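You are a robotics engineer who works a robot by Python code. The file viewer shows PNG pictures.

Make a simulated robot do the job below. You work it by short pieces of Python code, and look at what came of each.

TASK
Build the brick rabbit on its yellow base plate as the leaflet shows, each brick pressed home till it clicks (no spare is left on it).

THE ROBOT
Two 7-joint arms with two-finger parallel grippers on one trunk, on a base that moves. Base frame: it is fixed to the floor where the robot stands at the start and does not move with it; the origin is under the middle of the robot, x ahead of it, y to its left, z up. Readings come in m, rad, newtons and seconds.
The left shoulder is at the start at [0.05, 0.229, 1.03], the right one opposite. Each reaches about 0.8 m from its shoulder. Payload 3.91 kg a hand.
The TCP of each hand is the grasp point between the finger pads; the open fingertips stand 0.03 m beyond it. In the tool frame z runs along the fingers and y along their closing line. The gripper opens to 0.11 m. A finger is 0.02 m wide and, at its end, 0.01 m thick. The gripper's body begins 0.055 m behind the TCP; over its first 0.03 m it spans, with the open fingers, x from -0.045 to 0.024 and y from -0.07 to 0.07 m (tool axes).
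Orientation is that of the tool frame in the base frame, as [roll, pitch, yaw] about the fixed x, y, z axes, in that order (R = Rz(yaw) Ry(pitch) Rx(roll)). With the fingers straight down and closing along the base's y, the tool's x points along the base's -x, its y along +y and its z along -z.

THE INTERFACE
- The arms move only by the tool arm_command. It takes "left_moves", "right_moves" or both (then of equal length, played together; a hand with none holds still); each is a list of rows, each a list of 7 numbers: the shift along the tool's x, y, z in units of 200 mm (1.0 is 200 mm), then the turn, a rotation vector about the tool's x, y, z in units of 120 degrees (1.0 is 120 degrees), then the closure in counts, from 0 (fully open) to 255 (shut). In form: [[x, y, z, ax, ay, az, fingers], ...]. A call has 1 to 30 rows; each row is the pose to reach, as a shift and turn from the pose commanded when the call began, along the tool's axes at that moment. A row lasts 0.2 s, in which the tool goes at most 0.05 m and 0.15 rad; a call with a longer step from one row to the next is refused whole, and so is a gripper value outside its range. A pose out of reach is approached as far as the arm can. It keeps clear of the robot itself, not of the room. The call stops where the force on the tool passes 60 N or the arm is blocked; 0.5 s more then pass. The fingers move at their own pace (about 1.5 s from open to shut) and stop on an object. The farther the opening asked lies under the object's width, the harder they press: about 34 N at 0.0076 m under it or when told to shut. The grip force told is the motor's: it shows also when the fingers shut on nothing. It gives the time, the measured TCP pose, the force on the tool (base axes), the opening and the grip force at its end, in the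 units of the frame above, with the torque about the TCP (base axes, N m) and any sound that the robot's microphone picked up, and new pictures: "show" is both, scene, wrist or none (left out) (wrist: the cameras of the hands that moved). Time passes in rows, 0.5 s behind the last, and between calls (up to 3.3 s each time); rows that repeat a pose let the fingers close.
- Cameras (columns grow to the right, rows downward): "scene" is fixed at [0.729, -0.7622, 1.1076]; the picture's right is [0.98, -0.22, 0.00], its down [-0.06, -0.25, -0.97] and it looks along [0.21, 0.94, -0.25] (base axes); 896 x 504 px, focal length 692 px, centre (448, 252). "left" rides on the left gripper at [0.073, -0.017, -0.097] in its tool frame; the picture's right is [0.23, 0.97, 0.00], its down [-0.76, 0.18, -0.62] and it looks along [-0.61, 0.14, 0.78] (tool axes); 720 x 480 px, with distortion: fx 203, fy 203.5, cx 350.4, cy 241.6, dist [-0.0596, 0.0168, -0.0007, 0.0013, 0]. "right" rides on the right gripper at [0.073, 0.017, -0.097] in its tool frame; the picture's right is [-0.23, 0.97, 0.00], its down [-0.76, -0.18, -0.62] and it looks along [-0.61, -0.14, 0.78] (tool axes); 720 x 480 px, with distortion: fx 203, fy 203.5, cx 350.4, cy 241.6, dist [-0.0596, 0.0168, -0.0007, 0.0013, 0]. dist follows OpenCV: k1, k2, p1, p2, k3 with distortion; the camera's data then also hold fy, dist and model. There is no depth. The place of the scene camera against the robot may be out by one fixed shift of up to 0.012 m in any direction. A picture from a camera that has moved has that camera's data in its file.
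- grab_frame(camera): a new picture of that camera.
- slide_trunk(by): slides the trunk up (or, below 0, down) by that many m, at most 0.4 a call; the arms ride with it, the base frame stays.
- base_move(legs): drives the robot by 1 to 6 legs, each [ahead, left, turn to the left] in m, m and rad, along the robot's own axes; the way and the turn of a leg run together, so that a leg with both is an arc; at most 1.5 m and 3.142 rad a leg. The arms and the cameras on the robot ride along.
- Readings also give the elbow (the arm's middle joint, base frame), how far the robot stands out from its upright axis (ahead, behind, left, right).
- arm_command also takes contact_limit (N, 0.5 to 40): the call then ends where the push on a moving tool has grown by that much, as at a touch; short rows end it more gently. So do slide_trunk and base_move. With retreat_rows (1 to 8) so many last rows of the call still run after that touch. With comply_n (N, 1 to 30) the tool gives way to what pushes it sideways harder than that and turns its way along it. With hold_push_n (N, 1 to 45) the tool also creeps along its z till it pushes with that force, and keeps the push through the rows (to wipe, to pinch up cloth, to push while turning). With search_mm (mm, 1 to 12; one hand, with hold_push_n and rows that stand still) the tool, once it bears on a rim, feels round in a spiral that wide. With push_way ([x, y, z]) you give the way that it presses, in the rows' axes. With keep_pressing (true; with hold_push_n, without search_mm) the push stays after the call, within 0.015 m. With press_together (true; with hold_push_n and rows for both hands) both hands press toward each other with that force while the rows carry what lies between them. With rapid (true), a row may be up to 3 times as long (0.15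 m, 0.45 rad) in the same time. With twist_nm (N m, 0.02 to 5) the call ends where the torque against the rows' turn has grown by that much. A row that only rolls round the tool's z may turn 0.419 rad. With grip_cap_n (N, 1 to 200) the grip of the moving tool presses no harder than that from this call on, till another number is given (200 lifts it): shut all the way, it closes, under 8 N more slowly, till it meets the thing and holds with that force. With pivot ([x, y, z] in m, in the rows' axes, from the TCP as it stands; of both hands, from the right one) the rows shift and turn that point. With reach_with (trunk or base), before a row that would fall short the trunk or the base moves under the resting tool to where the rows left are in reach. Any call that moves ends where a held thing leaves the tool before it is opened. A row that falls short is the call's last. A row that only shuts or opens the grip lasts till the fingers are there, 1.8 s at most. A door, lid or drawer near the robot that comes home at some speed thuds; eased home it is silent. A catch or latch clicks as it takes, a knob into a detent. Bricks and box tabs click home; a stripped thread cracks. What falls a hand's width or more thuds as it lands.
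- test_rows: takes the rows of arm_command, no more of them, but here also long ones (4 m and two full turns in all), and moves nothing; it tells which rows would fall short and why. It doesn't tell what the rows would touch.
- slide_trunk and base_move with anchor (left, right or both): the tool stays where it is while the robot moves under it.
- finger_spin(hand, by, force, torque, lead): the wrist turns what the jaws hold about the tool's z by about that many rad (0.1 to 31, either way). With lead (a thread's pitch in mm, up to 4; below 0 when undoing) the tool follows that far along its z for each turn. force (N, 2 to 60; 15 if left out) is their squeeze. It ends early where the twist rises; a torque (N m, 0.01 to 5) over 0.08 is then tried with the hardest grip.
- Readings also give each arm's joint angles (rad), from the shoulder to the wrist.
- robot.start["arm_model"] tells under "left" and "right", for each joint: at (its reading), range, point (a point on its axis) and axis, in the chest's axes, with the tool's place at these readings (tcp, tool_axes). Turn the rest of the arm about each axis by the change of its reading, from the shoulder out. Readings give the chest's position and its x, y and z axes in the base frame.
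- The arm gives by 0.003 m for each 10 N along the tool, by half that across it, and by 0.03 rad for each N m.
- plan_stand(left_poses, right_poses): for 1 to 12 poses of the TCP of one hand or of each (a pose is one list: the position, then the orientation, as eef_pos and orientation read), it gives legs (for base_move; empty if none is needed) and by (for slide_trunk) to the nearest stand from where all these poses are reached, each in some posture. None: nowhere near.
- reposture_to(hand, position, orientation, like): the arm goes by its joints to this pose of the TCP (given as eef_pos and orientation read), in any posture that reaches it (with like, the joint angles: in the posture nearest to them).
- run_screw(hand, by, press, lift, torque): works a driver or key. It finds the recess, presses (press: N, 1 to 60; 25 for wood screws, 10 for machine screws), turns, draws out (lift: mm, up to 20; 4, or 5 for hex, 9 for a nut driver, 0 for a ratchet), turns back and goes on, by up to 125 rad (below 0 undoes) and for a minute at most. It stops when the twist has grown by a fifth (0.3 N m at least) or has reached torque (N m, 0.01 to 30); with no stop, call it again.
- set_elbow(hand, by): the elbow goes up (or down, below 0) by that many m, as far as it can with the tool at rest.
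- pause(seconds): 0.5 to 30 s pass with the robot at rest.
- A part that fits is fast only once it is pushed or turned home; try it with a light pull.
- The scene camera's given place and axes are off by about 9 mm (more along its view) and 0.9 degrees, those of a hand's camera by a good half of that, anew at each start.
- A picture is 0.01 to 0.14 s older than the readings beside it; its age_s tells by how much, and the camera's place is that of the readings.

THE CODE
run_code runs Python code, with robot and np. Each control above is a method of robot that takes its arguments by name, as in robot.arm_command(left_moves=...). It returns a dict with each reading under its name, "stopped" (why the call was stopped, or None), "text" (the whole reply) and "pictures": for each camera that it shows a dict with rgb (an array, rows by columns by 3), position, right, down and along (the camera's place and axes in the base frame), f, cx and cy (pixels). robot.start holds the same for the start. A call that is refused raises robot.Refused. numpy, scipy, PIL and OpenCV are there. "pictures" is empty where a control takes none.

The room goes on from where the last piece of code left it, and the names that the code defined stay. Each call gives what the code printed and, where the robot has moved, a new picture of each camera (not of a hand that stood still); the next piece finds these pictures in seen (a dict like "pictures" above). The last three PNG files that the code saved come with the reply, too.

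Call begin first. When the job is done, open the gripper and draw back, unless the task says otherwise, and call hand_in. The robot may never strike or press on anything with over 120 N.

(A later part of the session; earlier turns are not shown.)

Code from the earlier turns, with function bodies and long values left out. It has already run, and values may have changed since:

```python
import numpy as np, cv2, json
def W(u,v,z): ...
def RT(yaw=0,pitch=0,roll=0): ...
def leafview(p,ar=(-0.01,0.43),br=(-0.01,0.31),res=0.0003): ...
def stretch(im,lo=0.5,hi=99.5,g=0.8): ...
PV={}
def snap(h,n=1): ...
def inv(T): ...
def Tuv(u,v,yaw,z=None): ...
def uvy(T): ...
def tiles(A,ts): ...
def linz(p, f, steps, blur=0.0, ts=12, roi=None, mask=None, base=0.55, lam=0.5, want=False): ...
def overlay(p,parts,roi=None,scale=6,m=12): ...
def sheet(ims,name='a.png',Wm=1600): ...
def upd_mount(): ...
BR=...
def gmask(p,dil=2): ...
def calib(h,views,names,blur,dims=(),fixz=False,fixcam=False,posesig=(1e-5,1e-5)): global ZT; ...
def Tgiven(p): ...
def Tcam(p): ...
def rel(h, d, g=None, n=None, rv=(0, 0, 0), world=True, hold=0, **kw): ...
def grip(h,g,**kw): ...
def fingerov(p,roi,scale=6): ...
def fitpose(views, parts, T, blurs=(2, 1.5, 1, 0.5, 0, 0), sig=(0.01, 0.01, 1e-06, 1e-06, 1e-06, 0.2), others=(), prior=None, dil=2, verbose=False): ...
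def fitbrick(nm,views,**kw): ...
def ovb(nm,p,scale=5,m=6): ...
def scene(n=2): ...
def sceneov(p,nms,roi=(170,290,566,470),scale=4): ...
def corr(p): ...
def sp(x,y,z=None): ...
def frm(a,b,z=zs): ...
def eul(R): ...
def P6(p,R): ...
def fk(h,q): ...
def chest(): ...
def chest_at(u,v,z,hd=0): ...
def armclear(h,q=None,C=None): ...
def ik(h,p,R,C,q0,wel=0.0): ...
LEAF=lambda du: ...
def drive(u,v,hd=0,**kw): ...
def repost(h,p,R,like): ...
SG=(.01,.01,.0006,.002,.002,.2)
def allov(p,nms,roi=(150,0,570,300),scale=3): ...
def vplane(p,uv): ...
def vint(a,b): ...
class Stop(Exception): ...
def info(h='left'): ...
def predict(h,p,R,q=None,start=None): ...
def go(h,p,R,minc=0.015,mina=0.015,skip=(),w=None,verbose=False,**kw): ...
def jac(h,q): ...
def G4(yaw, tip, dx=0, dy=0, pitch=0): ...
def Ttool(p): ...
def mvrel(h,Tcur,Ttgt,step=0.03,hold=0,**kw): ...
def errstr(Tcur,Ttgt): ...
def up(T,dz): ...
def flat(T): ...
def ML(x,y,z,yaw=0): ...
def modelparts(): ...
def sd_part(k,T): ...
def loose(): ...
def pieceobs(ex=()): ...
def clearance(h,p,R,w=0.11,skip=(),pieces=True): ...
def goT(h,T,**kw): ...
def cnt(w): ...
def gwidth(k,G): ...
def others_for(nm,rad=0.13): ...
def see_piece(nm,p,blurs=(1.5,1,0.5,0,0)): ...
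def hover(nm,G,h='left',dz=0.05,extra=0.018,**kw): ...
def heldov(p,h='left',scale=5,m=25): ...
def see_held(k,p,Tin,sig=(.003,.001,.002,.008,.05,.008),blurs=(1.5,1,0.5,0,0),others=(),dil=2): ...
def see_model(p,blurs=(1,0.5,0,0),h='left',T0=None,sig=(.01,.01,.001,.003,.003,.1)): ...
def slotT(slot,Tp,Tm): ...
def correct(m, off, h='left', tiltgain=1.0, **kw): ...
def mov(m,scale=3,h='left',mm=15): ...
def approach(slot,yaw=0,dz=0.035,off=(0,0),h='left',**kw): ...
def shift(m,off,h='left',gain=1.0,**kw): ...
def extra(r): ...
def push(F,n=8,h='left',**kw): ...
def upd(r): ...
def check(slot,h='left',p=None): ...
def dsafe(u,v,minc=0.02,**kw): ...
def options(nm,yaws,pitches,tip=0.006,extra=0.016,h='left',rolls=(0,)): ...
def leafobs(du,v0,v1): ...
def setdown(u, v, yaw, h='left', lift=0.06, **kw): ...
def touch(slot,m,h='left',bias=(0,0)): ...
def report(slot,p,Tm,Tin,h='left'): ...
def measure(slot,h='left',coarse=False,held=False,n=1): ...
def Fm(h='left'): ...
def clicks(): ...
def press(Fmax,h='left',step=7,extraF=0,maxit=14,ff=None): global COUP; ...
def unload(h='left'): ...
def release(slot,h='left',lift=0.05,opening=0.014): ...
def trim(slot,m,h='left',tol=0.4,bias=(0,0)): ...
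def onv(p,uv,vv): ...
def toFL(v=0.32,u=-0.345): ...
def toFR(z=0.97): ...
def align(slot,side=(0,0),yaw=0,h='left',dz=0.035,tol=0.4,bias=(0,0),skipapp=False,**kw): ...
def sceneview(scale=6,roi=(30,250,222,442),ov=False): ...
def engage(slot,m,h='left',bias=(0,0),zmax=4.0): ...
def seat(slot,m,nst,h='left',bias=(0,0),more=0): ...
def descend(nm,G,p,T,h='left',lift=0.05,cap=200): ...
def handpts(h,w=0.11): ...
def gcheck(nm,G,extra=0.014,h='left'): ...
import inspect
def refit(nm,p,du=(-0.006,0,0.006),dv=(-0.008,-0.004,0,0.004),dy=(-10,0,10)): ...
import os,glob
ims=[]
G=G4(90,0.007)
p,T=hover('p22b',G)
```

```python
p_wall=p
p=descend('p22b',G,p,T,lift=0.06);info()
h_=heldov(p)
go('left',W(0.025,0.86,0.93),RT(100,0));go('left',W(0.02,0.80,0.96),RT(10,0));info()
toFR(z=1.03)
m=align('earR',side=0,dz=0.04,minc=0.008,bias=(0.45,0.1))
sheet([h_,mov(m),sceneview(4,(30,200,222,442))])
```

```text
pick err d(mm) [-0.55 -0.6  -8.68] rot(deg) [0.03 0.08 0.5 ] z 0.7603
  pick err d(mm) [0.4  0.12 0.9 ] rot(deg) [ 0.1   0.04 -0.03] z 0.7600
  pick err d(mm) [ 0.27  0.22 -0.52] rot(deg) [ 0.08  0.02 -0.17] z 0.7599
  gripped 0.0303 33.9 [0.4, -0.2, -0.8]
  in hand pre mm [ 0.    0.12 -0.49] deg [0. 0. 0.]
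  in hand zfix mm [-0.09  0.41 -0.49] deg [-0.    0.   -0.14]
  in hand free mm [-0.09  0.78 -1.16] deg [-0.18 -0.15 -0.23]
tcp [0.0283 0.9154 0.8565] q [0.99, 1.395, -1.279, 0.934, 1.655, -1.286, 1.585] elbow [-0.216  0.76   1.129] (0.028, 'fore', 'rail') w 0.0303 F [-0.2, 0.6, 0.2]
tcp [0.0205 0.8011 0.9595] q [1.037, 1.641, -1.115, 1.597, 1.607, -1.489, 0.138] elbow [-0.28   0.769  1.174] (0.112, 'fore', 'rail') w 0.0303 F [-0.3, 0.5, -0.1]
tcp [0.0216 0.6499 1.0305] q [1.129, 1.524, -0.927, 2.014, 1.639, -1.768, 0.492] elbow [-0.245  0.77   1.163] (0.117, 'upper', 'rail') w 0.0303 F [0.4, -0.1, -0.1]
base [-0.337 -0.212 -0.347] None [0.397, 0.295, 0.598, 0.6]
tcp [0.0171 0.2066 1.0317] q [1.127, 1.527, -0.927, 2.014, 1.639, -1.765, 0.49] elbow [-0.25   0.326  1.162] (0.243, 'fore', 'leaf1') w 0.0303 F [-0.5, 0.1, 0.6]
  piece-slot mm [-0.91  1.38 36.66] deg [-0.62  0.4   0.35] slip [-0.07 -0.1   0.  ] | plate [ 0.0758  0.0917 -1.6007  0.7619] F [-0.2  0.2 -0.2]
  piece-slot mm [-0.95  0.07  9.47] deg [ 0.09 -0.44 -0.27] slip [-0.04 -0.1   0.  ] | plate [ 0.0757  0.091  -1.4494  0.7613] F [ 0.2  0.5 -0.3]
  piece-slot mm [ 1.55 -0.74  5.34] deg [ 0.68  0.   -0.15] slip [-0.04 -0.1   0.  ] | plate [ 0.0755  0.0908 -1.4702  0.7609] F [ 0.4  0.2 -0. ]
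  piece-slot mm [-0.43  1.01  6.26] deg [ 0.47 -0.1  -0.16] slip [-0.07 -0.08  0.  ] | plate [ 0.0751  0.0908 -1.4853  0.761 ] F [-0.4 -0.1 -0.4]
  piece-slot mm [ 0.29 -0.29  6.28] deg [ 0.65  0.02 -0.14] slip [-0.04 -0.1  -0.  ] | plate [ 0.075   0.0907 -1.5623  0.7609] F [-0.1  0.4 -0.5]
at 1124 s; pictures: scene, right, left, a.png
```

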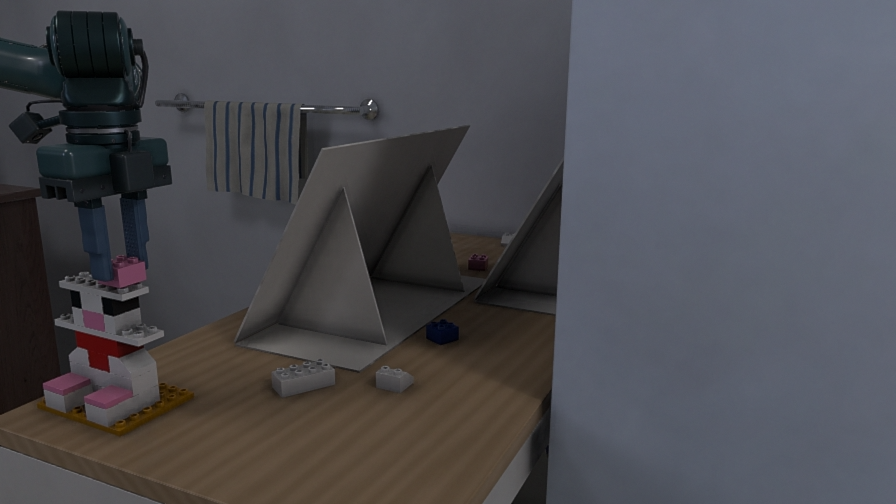

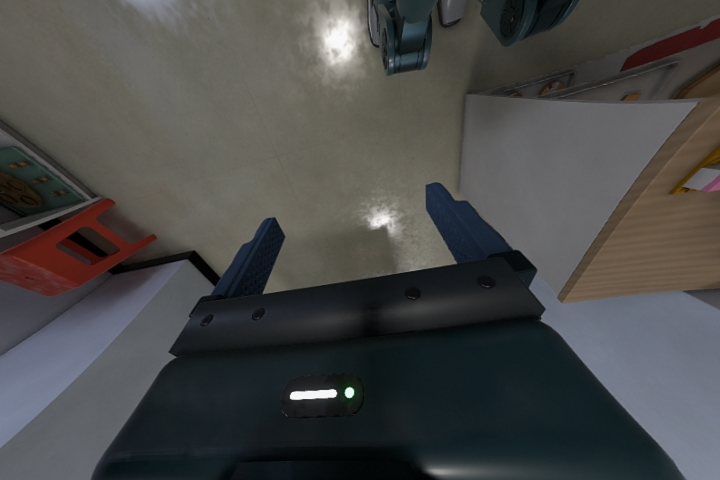

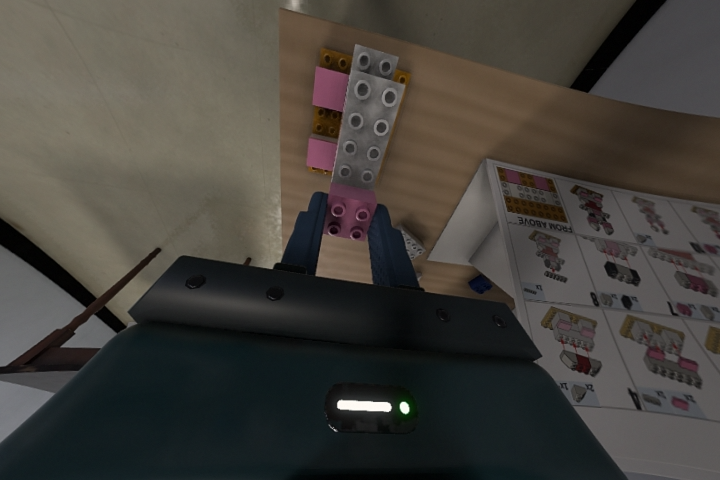

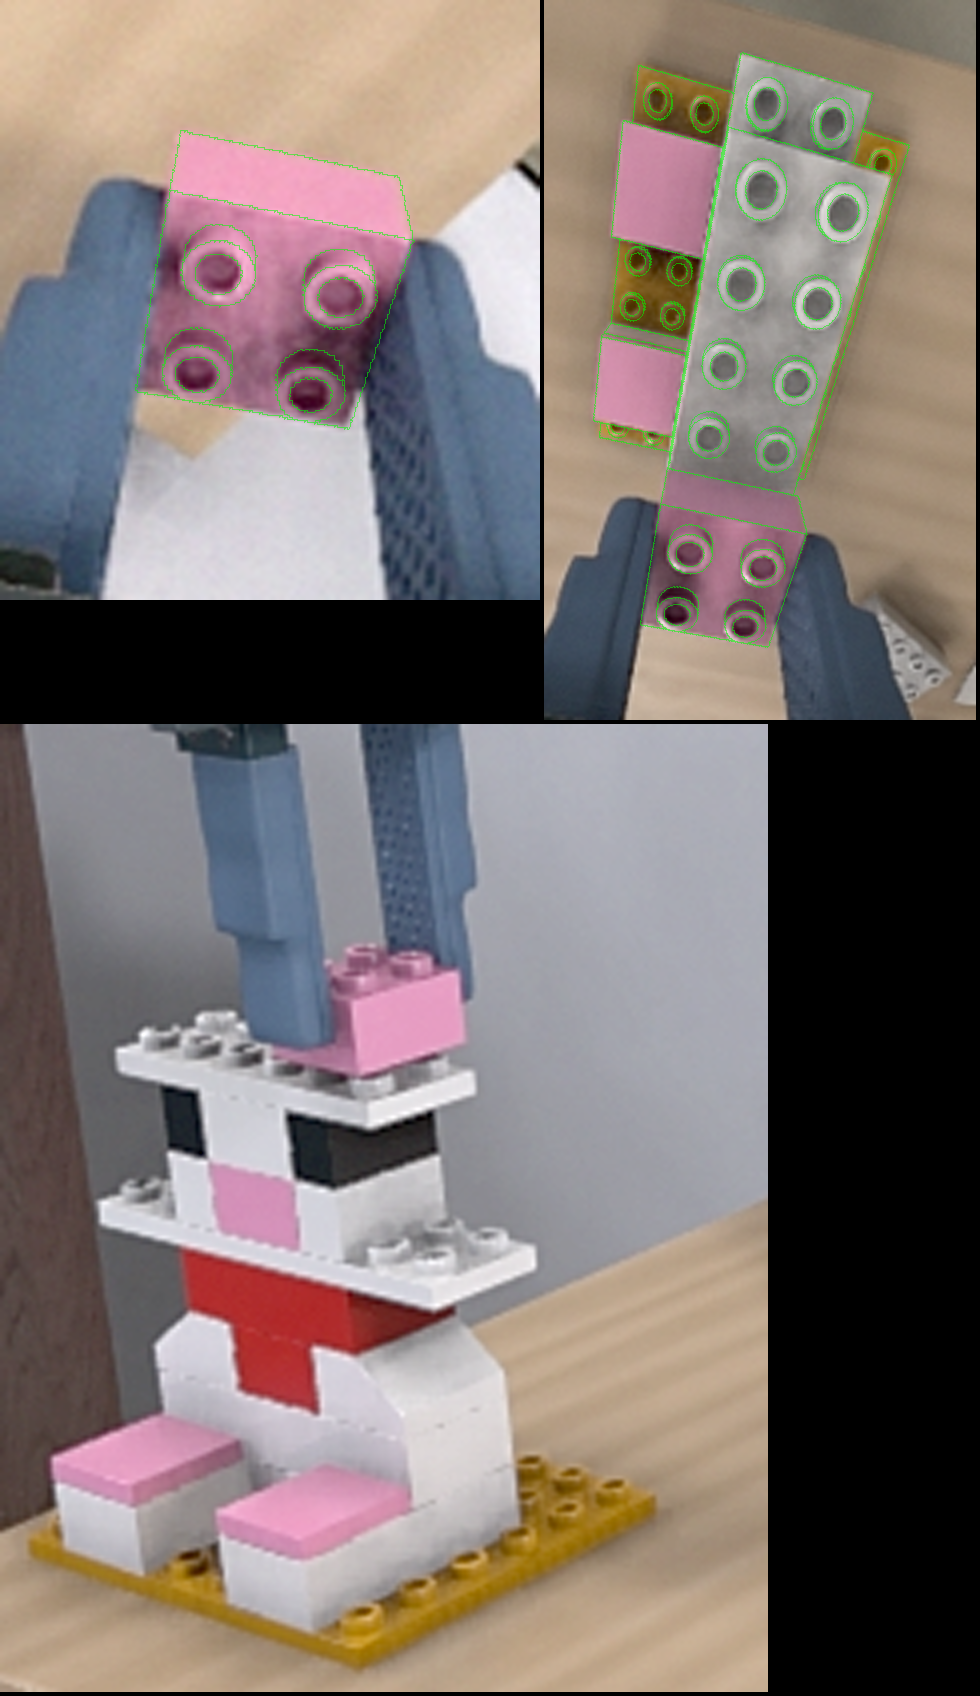

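```python
r=correct(m,(0.45,0.1,6.5),'left',contact_limit=4);m=measure('earR')
m=trim('earR',m,'left',0.4,(0.45,0.1))
m=seat('earR',m,4,bias=(0.45,0.1))
sheet([mov(m),sceneview(4,(30,200,222,442))])
```

```text
piece-slot mm [0.28 0.29 5.94] deg [-0.18 -0.2  -0.08] slip [-0.04 -0.1   0.  ] | plate [ 0.0749  0.0915 -1.6016  0.7606] F [0.2 0.2 0.2]
  STOP stopped in row 9 (left hand): the force on the tool changed by as much as was asked; the c [0.2, 0.3, 0.3]
  piece-slot mm [0.64 0.62 2.3 ] deg [-0.04 -0.44  0.  ] slip [-0.04 -0.11  0.  ] | plate [ 0.0757  0.0917 -1.7049  0.7608] F [-0.7  0.1  0. ]
   F [-0.5  0.4  3.8] T [0.03 0.05 0.02] dz 0.0 cmd [ 0.   0.  -1.8]
   F [-0.9  0.9  5.7] T [ 0.06  0.06 -0.01] dz -0.2 cmd [ 0.   0.  -3.6]
   F [-1.3  0.3  9.9] T [0.01 0.05 0.01] dz -0.5 cmd [-0.1  0.1 -5.4]
   F [ 0.1  1.1 10.4] T [ 0.01  0.03 -0.01] dz -2.6 cmd [-0.2  0.1 -7.2]
  >> heard: click
   F [ 0.3  1.2 11.3] T [ 0.03 -0.   -0.04] dz -4.0 cmd [-0.2  0.3 -9. ]
  piece-slot mm [ 0.66  0.54 -0.78] deg [ 0.21 -0.57  0.25] slip [-0.03 -0.09  0.  ] | plate [ 0.0754  0.0898 -1.8359  0.7614] F [ 0.1  1.5 11. ]
at 1134 s; pictures: scene, left, a.png
```

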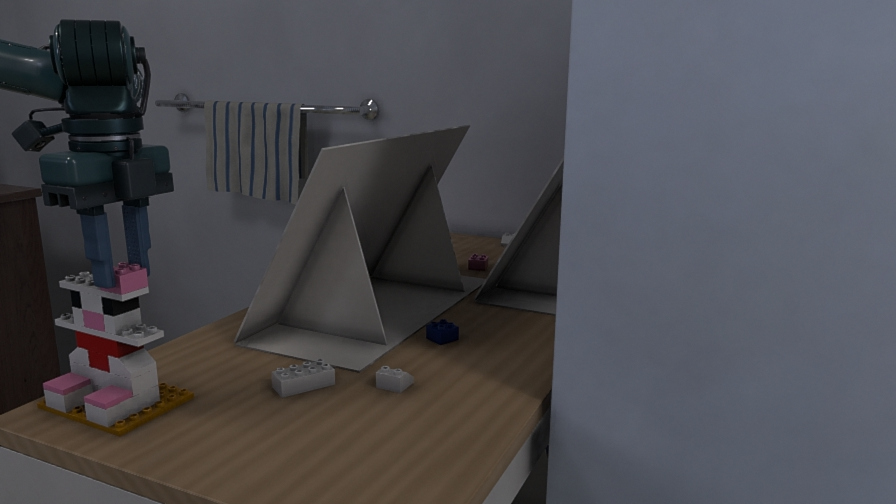

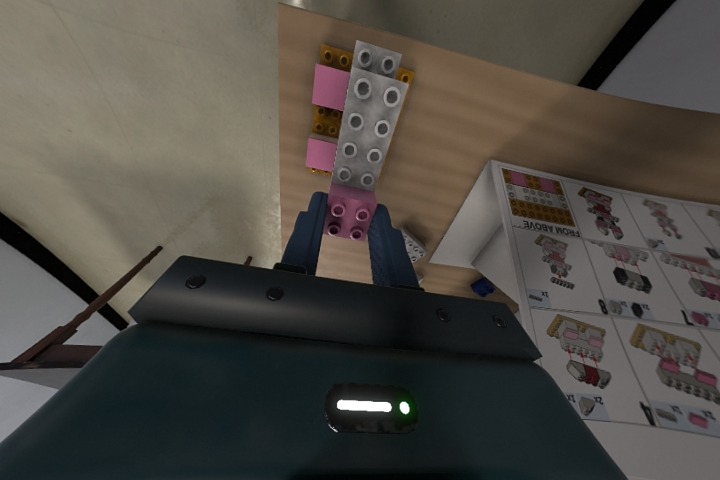

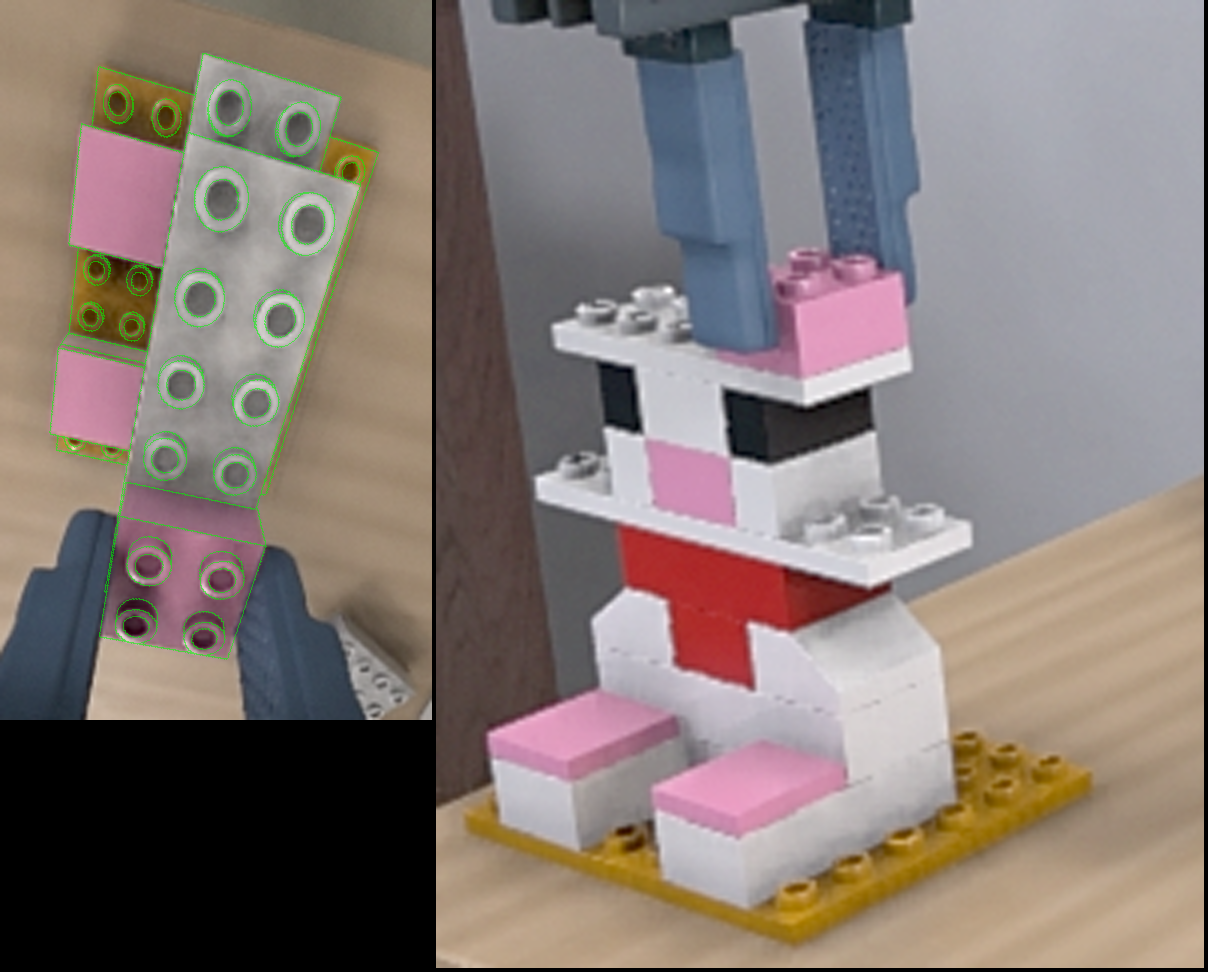

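```python
m=release('earR',lift=0.07)
go('left',W(0.03,0.14,1.04),RT(0,0));info()
a=sceneview(4,(30,200,222,442))
toFL(0.30,-0.325)
go('left',W(0.08,0.80,0.95),RT(0,0));go('left',W(0.16,0.82,0.90),RT(-20,0));info()
p=snap('left',2)
o=refit('p22c',p,du=(0,),dv=(-0.004,0.002),dy=(-8,0,6));print(o)
sheet([a,overlay(p,[(BR[nm][0],i,inv(Tcam(p))@BR[nm][2]) for i,nm in enumerate(('p22c','wsb'))],scale=4,m=20)])
```

```text
unloaded [-0.3  0.4  2.4]
  opened 0.0466 [-0.6, 0.5, 0.0]
  seated check earR mm [ 0.12 -0.04  0.25] deg [-0.77 -0.36 -0.3 ] plate [ 0.0762  0.0904 -1.8455  0.7614]
tcp [0.0283 0.1416 1.0405] q [1.133, 1.333, -0.848, 2.075, 1.63, -1.874, 0.724] elbow [-0.197  0.318  1.138] (0.26, 'fore', 'leaf1') w 0.0466 F [-0.4, -0.7, -0.1]
tcp [0.013  0.19   1.0404] q [1.086, 1.497, -0.836, 2.056, 1.655, -1.808, 0.564] elbow [-0.244  0.327  1.156] (0.256, 'fore', 'leaf1') w 0.0466 F [-0.7, 1.0, 0.5]
base [-0.326  0.303 -0.347] None [0.394, 0.295, 0.6, 0.599]
tcp [0.0249 0.7028 1.0408] q [1.086, 1.497, -0.836, 2.058, 1.653, -1.81, 0.565] elbow [-0.232  0.839  1.158] (0.064, 'upper', 'rail') w 0.0466 F [-0.5, 0.1, -0.3]
tcp [0.1593 0.8208 0.9002] q [1.004, 1.134, -0.96, 1.208, 1.333, -1.564, -0.347] elbow [-0.144  0.805  1.093] (0.056, 'upper', 'rail') w 0.0466 F [0.0, 0.6, -1.2]
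[[0.2158 0.7579 2.4423 0.7601]
 [0.2157 0.7587 1.068  0.7597]
 [0.2141 0.7597 8.0725 0.76  ]
 [0.2127 0.7638 3.2553 0.7603]
 [0.2132 0.7635 5.3214 0.7601]
 [0.2134 0.7636 7.5862 0.7603]]
at 1151 s; pictures: scene, right, left, a.png
```

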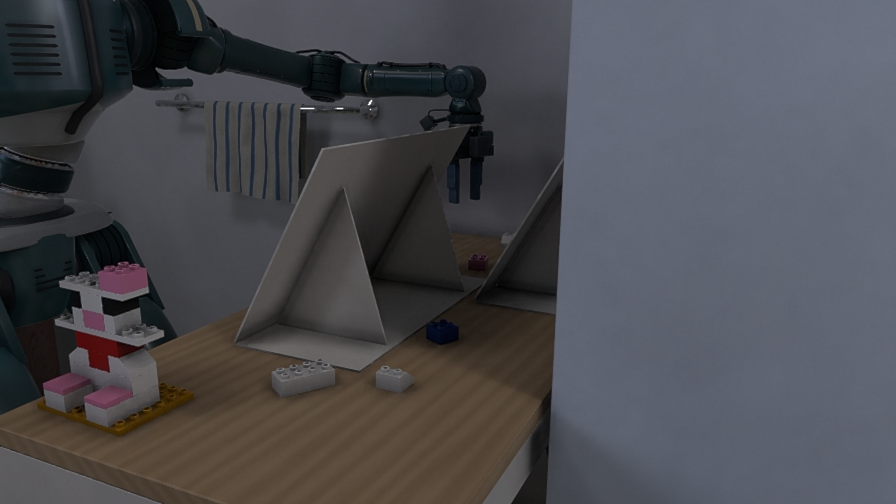

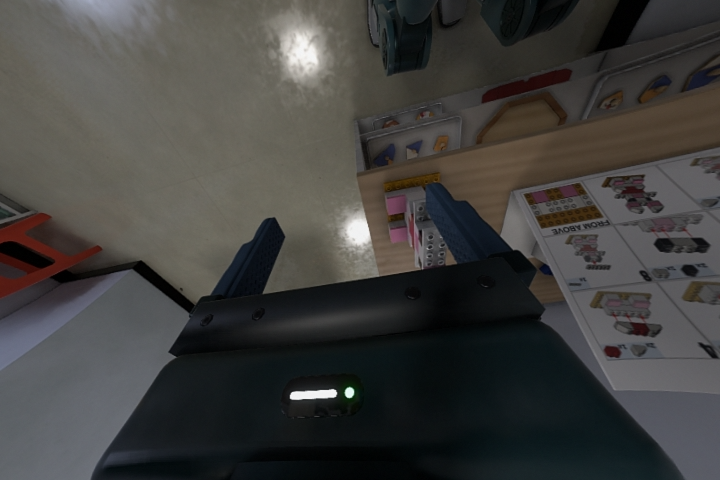

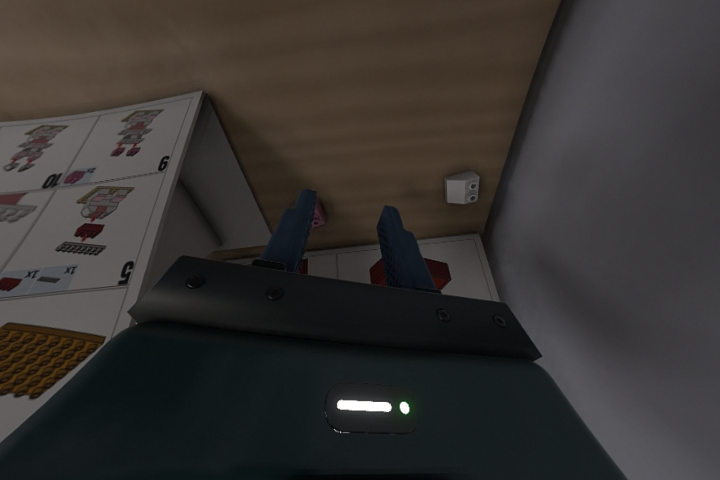

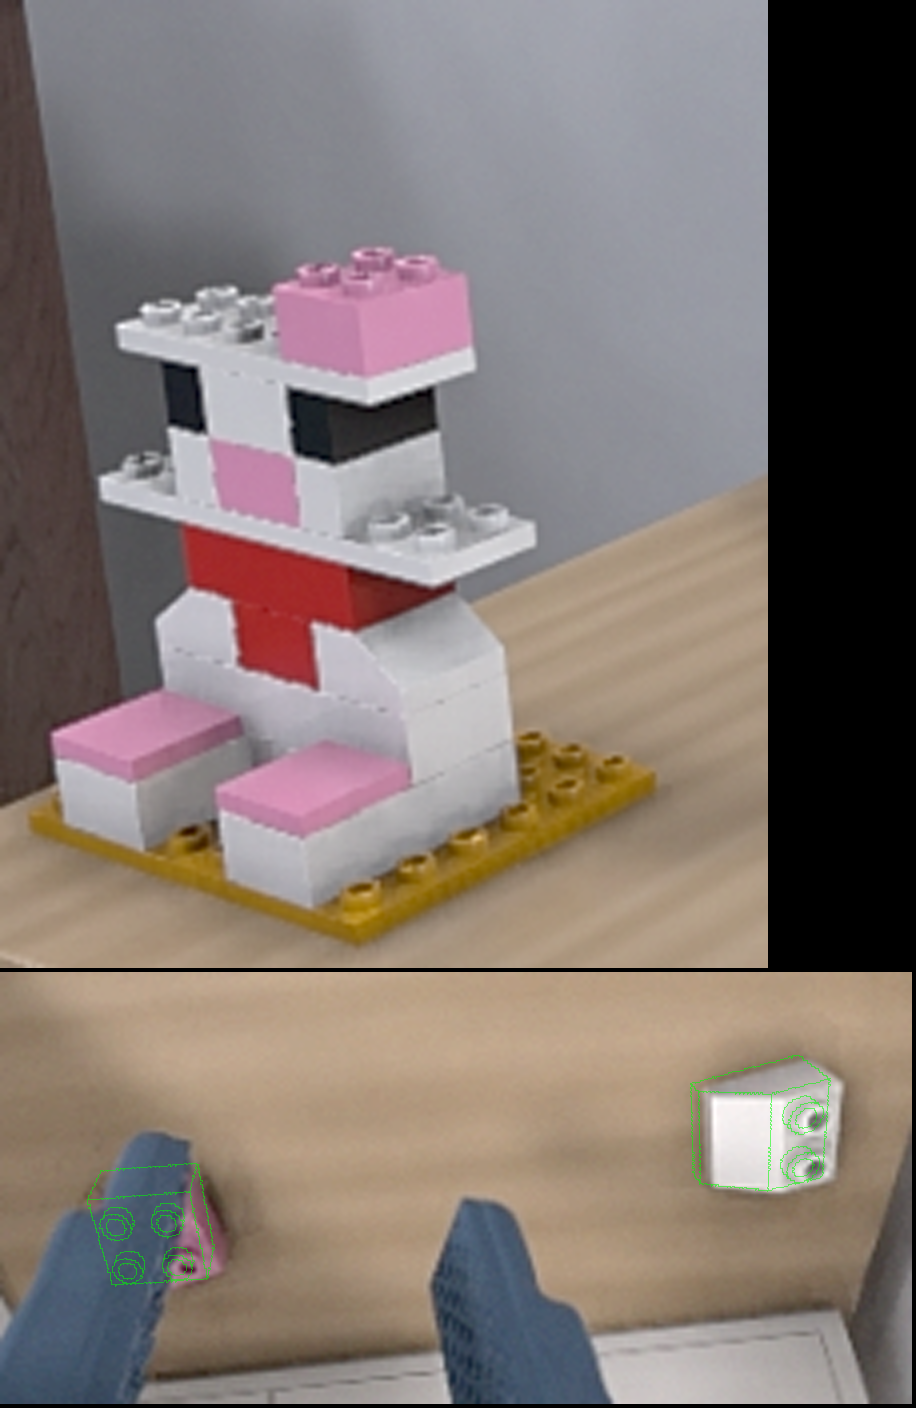

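```python
Tw=see_piece('wsb',p,(2,1.5,1,0.5,0,0));print('wsb',uvy(Tw));BR['wsb'][2]=Tuv(*uvy(Tw)[:3]);p_w2=p
BR['p22c'][2]=Tuv(0.212,0.764,0)
go('left',W(0.17,0.81,0.90),RT(-90,0));go('left',W(0.20,0.785,0.87),RT(-90,0));info()
p=snap('left',2)
o=refit('p22c',p,du=(0,),dv=(-0.004,0.002),dy=(-8,0,6));print(o)
BR['p22c'][2]=Tuv(*np.median(o,0)[:3])
options('p22c',(-90,),(0,8,-8,14,-14),tip=0.007)
sheet([overlay(p,[(BR[nm][0],i,inv(Tcam(p))@BR[nm][2]) for i,nm in enumerate(('p22c',))],scale=5,m=20)])
```

```text
wsb [  0.2047   0.9518 -79.3575   0.7607]
tcp [0.1994 0.7847 0.8686] q [1.063, 0.967, -1.047, 1.065, 1.274, -1.517, -1.534] elbow [-0.099  0.774  1.08 ] (0.05, 'fore', 'leaf1') w 0.0466 F [-0.5, 0.4, -0.1]
[[ 0.2136  0.7612  4.7621  0.7607]
 [ 0.2145  0.761   8.6333  0.7609]
 [ 0.2148  0.7611  9.9845  0.7611]
 [ 0.213   0.7655  1.7404  0.76  ]
 [ 0.2134  0.7654  6.395   0.7603]
 [ 0.2142  0.765  10.5081  0.7597]]
p22c yaw -90 (-82) pitch 0 (0.0225, 'wrist', 'leaf1') (0.0225, 'wrist', 'leaf1') (0.02, 'fore', 'leaf1') [ 1.    0.82 -1.07  0.88  1.24 -1.38 -1.44] every row is in reach
p22c yaw -90 (-82) pitch 8 (0.0351, 'f', 'leaf2') (0.0351, 'f', 'leaf2') (0.047, 'fore', 'leaf1') [ 0.99  0.81 -1.01  0.78  1.36 -1.37 -1.57] every row is in reach
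p22c yaw -90 (-82) pitch -8 (-0.005, 'wrist', 'leaf1') (-0.005, 'wrist', 'leaf1') (-0.01, 'fore', 'leaf1') [ 1.01  0.8  -1.13  0.94  1.11 -1.4  -1.32] every row is in reach
p22c yaw -90 (-82) pitch 14 (0.0354, 'f', 'leaf2') (0.0354, 'f', 'leaf2') (0.058, 'fore', 'leaf1') [ 0.99  0.8  -0.97  0.67  1.45 -1.38 -1.69] every row is in reach
p22c yaw -90 (-82) pitch -14 (-0.0048, 'wrist', 'leaf1') (-0.0048, 'wrist', 'leaf1') (-0.031, 'fore', 'leaf1') [ 1.02  0.78 -1.17  0.97  1.02 -1.43 -1.25] every row is in reach
at 1154 s; pictures: scene, left, a.png
```

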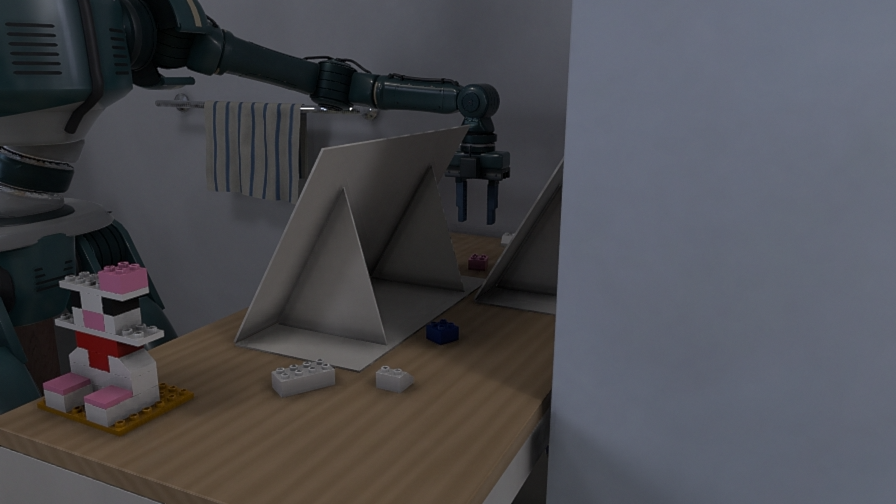

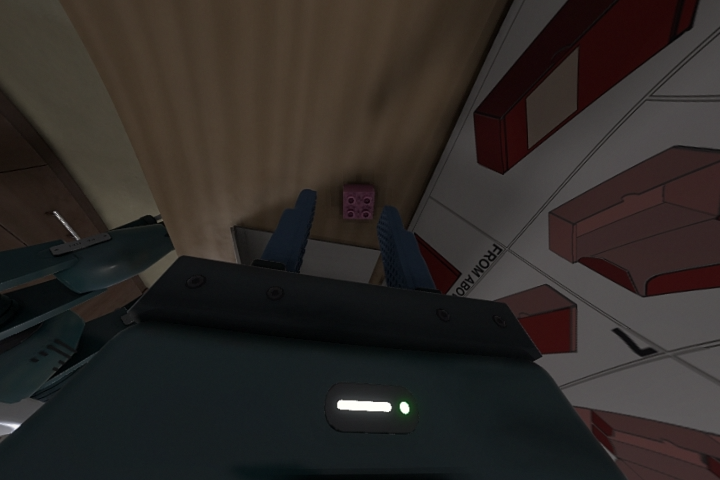

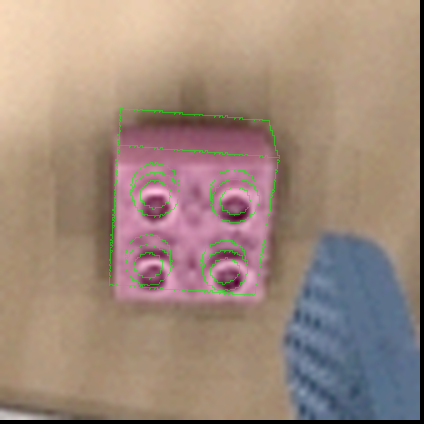

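```python
print([(n,uvy(BR[n][2]).round(3).tolist()) for n in loose()])
```

```text
[('w24b', [0.23, 0.214, 58.38, 0.76]), ('p22c', [0.214, 0.763, 7.514, 0.76]), ('wsb', [0.205, 0.952, -79.357, 0.76]), ('wsc', [0.321, 0.264, 89.606, 0.76]), ('b22', [0.309, 0.413, 64.846, 0.76])]
at 1154 s; pictures: none, as the robot has not moved
```

```python
print(SG);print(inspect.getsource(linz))
T=fitpose([p],[(BR['p22c'][0],0,np.eye(4))],BR['p22c'][2],blurs=(2,2,2,1.5,1.5,1,1,0.5,0.5,0,0),sig=SG,verbose=True);print(uvy(T))
sheet([overlay(p,[(BR['p22c'][0],0,inv(Tcam(p))@T)],scale=8,m=20)])
```

```text
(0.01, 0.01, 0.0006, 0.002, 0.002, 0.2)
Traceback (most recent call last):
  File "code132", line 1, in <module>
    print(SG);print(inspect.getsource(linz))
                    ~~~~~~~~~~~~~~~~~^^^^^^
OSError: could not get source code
at 1154 s; pictures: none, as the robot has not moved
```

```python
s=open('fit.py').read();i=s.find('def tiles');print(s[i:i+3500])
T=fitpose([p],[(BR['p22c'][0],0,np.eye(4))],BR['p22c'][2],blurs=(2,2,2,1.5,1.5,1,1,0.5,0.5,0,0),sig=SG,verbose=True);print(uvy(T))
sheet([overlay(p,[(BR['p22c'][0],0,inv(Tcam(p))@T)],scale=8,m=20)])
```

```text
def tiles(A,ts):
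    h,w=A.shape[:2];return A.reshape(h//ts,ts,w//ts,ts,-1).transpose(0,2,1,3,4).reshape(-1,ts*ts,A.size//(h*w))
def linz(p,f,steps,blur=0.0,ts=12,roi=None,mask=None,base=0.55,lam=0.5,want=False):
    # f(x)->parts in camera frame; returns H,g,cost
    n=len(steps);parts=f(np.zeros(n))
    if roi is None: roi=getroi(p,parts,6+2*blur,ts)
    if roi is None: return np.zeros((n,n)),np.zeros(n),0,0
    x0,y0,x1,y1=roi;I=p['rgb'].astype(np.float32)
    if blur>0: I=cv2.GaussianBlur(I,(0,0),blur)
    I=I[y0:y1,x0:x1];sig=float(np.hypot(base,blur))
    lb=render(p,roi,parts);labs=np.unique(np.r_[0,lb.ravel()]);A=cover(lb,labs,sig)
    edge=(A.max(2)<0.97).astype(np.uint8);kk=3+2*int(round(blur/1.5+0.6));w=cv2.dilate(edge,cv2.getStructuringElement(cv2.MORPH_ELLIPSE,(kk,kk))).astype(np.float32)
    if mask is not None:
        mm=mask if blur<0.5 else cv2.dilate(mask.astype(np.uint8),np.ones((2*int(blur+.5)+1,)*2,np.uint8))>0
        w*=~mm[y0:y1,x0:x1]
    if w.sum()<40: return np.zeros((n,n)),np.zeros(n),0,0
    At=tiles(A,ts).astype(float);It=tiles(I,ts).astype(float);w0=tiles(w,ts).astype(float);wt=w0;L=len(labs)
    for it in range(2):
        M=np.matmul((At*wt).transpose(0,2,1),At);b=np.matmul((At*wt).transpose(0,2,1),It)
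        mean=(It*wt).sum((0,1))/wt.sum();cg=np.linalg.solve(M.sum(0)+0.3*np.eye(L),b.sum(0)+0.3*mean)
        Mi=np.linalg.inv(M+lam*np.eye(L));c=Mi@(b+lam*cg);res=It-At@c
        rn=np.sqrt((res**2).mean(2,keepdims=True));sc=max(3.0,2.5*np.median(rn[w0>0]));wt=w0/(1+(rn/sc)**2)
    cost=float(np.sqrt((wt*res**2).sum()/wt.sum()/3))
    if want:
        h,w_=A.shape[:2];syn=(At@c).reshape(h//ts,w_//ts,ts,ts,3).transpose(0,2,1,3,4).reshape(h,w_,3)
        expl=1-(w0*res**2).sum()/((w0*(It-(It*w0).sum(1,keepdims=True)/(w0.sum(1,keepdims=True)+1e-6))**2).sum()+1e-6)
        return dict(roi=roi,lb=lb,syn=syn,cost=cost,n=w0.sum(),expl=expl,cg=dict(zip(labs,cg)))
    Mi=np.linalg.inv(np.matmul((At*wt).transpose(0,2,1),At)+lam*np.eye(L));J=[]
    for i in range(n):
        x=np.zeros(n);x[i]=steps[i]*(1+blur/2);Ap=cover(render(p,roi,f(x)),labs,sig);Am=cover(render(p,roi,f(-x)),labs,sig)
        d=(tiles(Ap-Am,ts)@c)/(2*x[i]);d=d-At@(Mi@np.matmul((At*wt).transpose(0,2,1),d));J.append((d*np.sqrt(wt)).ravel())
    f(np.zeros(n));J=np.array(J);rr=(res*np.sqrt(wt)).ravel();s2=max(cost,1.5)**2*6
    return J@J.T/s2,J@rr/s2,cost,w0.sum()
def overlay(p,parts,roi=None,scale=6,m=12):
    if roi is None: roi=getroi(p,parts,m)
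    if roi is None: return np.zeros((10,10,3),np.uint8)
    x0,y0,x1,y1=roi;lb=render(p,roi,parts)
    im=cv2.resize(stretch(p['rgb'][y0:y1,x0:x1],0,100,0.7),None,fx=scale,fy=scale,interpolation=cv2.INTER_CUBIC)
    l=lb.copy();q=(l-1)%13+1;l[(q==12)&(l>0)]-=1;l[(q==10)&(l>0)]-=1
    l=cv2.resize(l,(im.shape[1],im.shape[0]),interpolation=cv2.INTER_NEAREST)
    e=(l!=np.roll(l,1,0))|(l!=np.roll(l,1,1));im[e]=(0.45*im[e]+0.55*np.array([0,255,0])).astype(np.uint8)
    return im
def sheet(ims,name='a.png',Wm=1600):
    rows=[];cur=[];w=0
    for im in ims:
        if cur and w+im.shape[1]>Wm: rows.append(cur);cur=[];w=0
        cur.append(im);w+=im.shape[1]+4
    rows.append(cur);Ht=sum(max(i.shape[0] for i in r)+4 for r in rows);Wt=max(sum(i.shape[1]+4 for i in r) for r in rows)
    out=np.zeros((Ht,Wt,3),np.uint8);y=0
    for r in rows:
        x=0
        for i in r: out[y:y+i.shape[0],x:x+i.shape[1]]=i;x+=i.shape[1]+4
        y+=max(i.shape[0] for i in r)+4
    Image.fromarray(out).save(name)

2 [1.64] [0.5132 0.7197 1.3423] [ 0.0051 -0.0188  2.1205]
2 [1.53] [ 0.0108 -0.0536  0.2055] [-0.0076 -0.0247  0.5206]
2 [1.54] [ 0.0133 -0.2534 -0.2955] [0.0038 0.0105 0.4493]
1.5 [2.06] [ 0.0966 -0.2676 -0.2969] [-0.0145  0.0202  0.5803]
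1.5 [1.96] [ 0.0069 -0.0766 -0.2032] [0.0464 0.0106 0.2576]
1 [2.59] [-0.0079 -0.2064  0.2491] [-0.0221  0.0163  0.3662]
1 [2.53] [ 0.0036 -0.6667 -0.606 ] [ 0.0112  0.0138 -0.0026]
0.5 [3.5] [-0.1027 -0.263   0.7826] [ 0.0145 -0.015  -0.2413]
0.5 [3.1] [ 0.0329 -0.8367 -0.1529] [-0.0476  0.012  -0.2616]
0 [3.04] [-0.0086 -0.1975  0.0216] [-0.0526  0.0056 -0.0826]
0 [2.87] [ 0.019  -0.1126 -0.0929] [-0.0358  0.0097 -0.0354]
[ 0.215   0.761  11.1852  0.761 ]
at 1154 s; pictures: a.png
```

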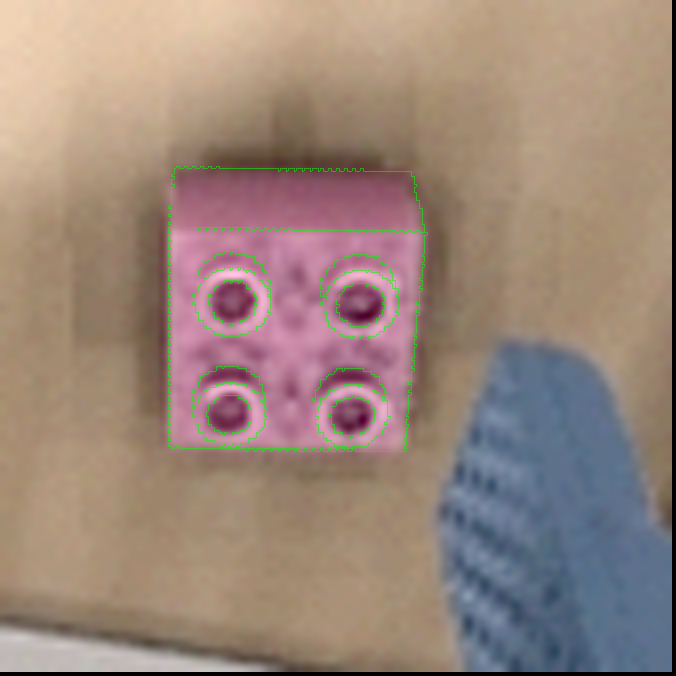

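```python
BR['p22c'][2]=Tuv(*uvy(T)[:3])
_see_piece=see_piece
def see_piece(nm,p,blurs=(1.5,1,0.5,0,0)):
    return fitpose([p],[(BR[nm][0],0,np.eye(4))],BR[nm][2],blurs=[b for b in blurs for _ in (0,1)],sig=SG,others=others_for(nm))
G=G4(-90,0.007,pitch=6)
gcheck('p22c',G)
p,T=hover('p22c',G);info()
sheet([overlay(p,[(BR['p22c'][0],0,inv(Tcam(p))@T)],scale=6,m=20),sceneview(5,(400,60,560,300))])
```

```text
p22c toolyaw -79 (0.0347, 'f', 'leaf2') (0.0308, 'body', 'leaf1') (0.039, 'fore', 'leaf1') every row is in reach
grasp clearance (0.0328, 'f', 'leaf2')
p22c was [ 0.215   0.761  11.1852  0.76  ] now [ 0.2159  0.7609 11.1852  0.7603]
tcp [0.2142 0.7648 0.8473] q [1.035, 0.888, -1.0, 0.944, 1.333, -1.475, -1.398] elbow [-0.084  0.759  1.068] (0.043, 'fore', 'leaf1') w 0.0506 F [0.7, 0.0, -0.2]
at 1156 s; pictures: scene, left, a.png
```

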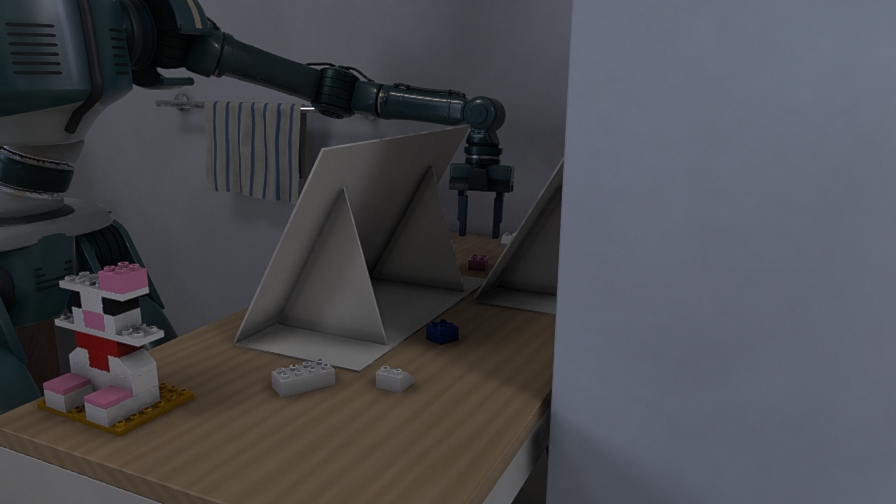

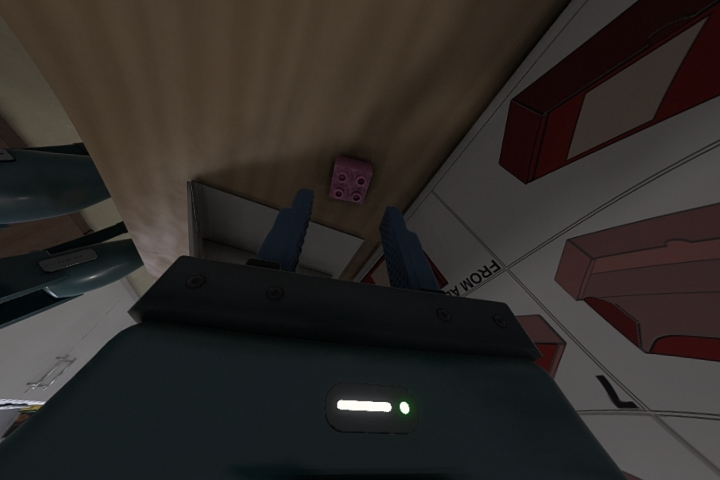

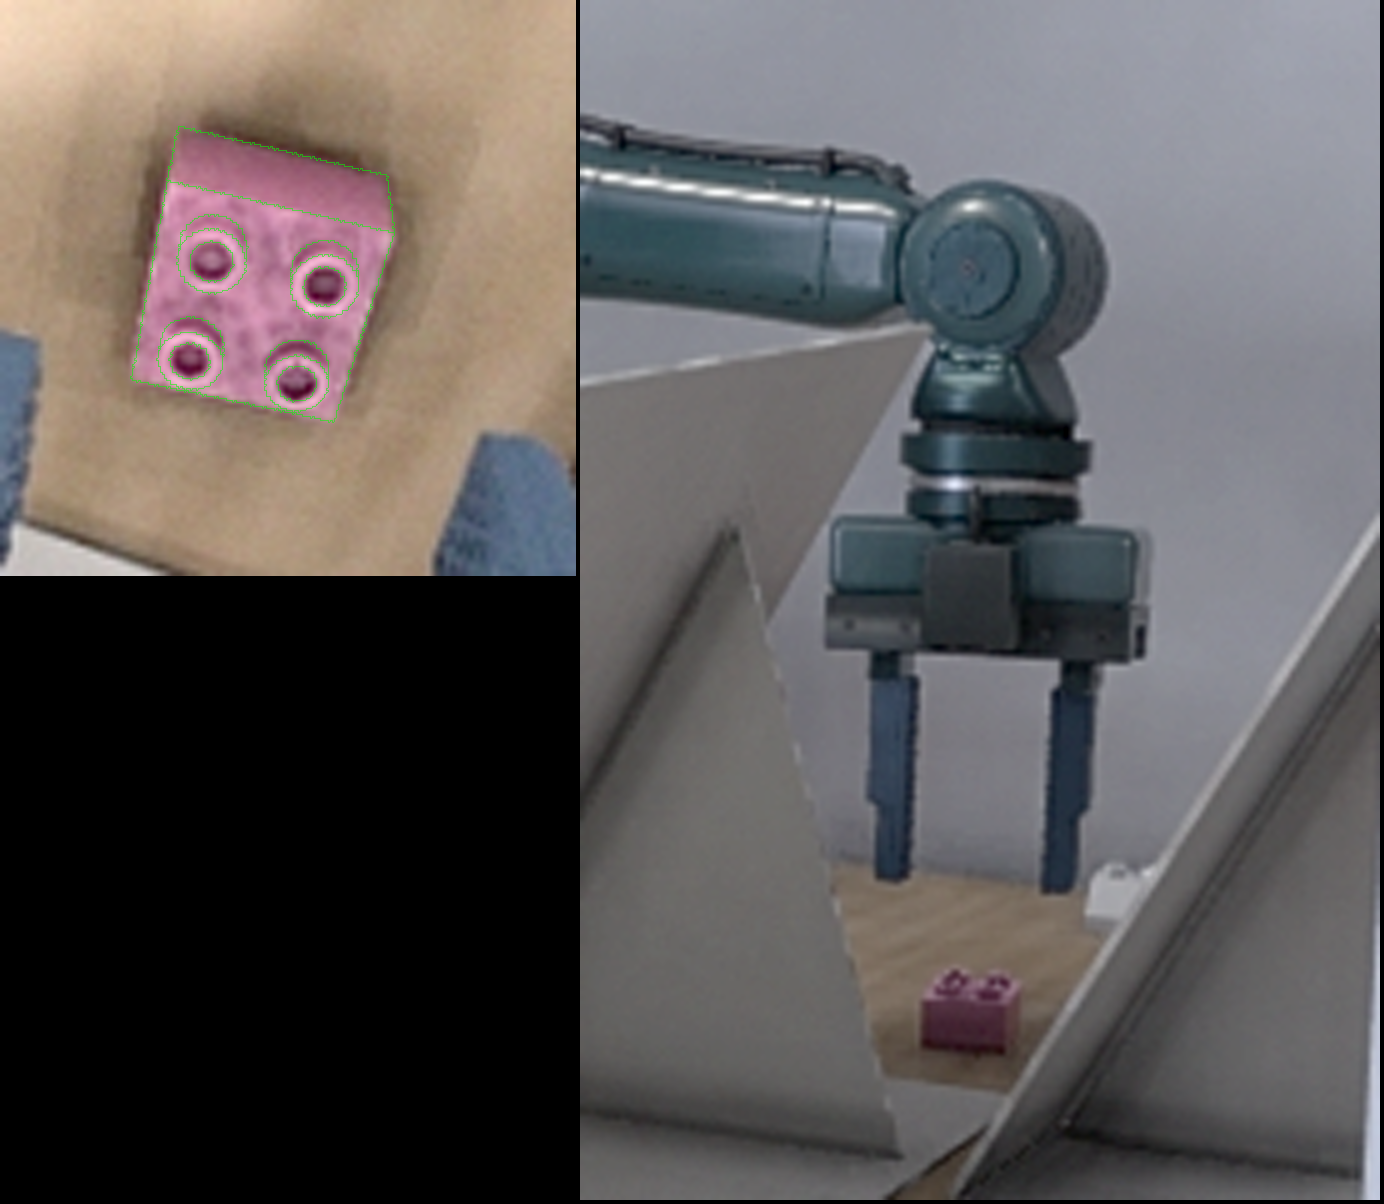

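```python
p=descend('p22c',G,p,T,lift=0.06);info()
h_=heldov(p)
go('left',W(0.17,0.81,0.91),RT(-80,0));go('left',W(0.12,0.82,0.94),RT(-10,0));info()
toFR(z=1.04)
```

```text
pick err d(mm) [ 0.72 -0.74 -8.06] rot(deg) [0.02 0.15 0.32] z 0.7593
  pick err d(mm) [-0.92  0.27 -0.17] rot(deg) [0.02 0.19 0.29] z 0.7599
  pick err d(mm) [-0.01 -0.16 -0.25] rot(deg) [ 0.1   0.18 -0.14] z 0.7599
  gripped 0.0303 33.8 [0.2, -0.4, -0.3]
  in hand pre mm [ 0.   -0.06 -0.2 ] deg [0. 0. 0.]
  in hand zfix mm [ 0.05  0.07 -0.21] deg [-0.    0.    0.03]
  in hand free mm [-0.07 -0.05 -0.52] deg [ 0.23  0.38 -0.19]
tcp [0.2149 0.7628 0.8568] q [1.059, 0.902, -1.028, 0.969, 1.351, -1.482, -1.377] elbow [-0.09   0.762  1.074] (0.042, 'fore', 'leaf1') w 0.0303 F [0.4, 1.2, 0.3]
tcp [0.1196 0.8195 0.9383] q [1.025, 1.299, -0.976, 1.422, 1.422, -1.611, -0.093] elbow [-0.183  0.823  1.123] (0.048, 'upper', 'rail') w 0.0303 F [0.4, 0.2, 0.2]
tcp [0.0241 0.724  1.0412] q [1.066, 1.543, -0.822, 2.012, 1.658, -1.798, 0.48] elbow [-0.244  0.84   1.162] (0.066, 'upper', 'rail') w 0.0303 F [-0.6, 0.0, 0.6]
base [-0.332 -0.209 -0.003] None [0.392, 0.295, 0.599, 0.599]
tcp [0.0157 0.2144 1.0418] q [1.066, 1.539, -0.822, 2.009, 1.658, -1.799, 0.48] elbow [-0.255  0.327  1.161] (0.248, 'fore', 'leaf1') w 0.0303 F [0.0, 0.1, -0.1]
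at 1174 s; pictures: scene, right, left
```

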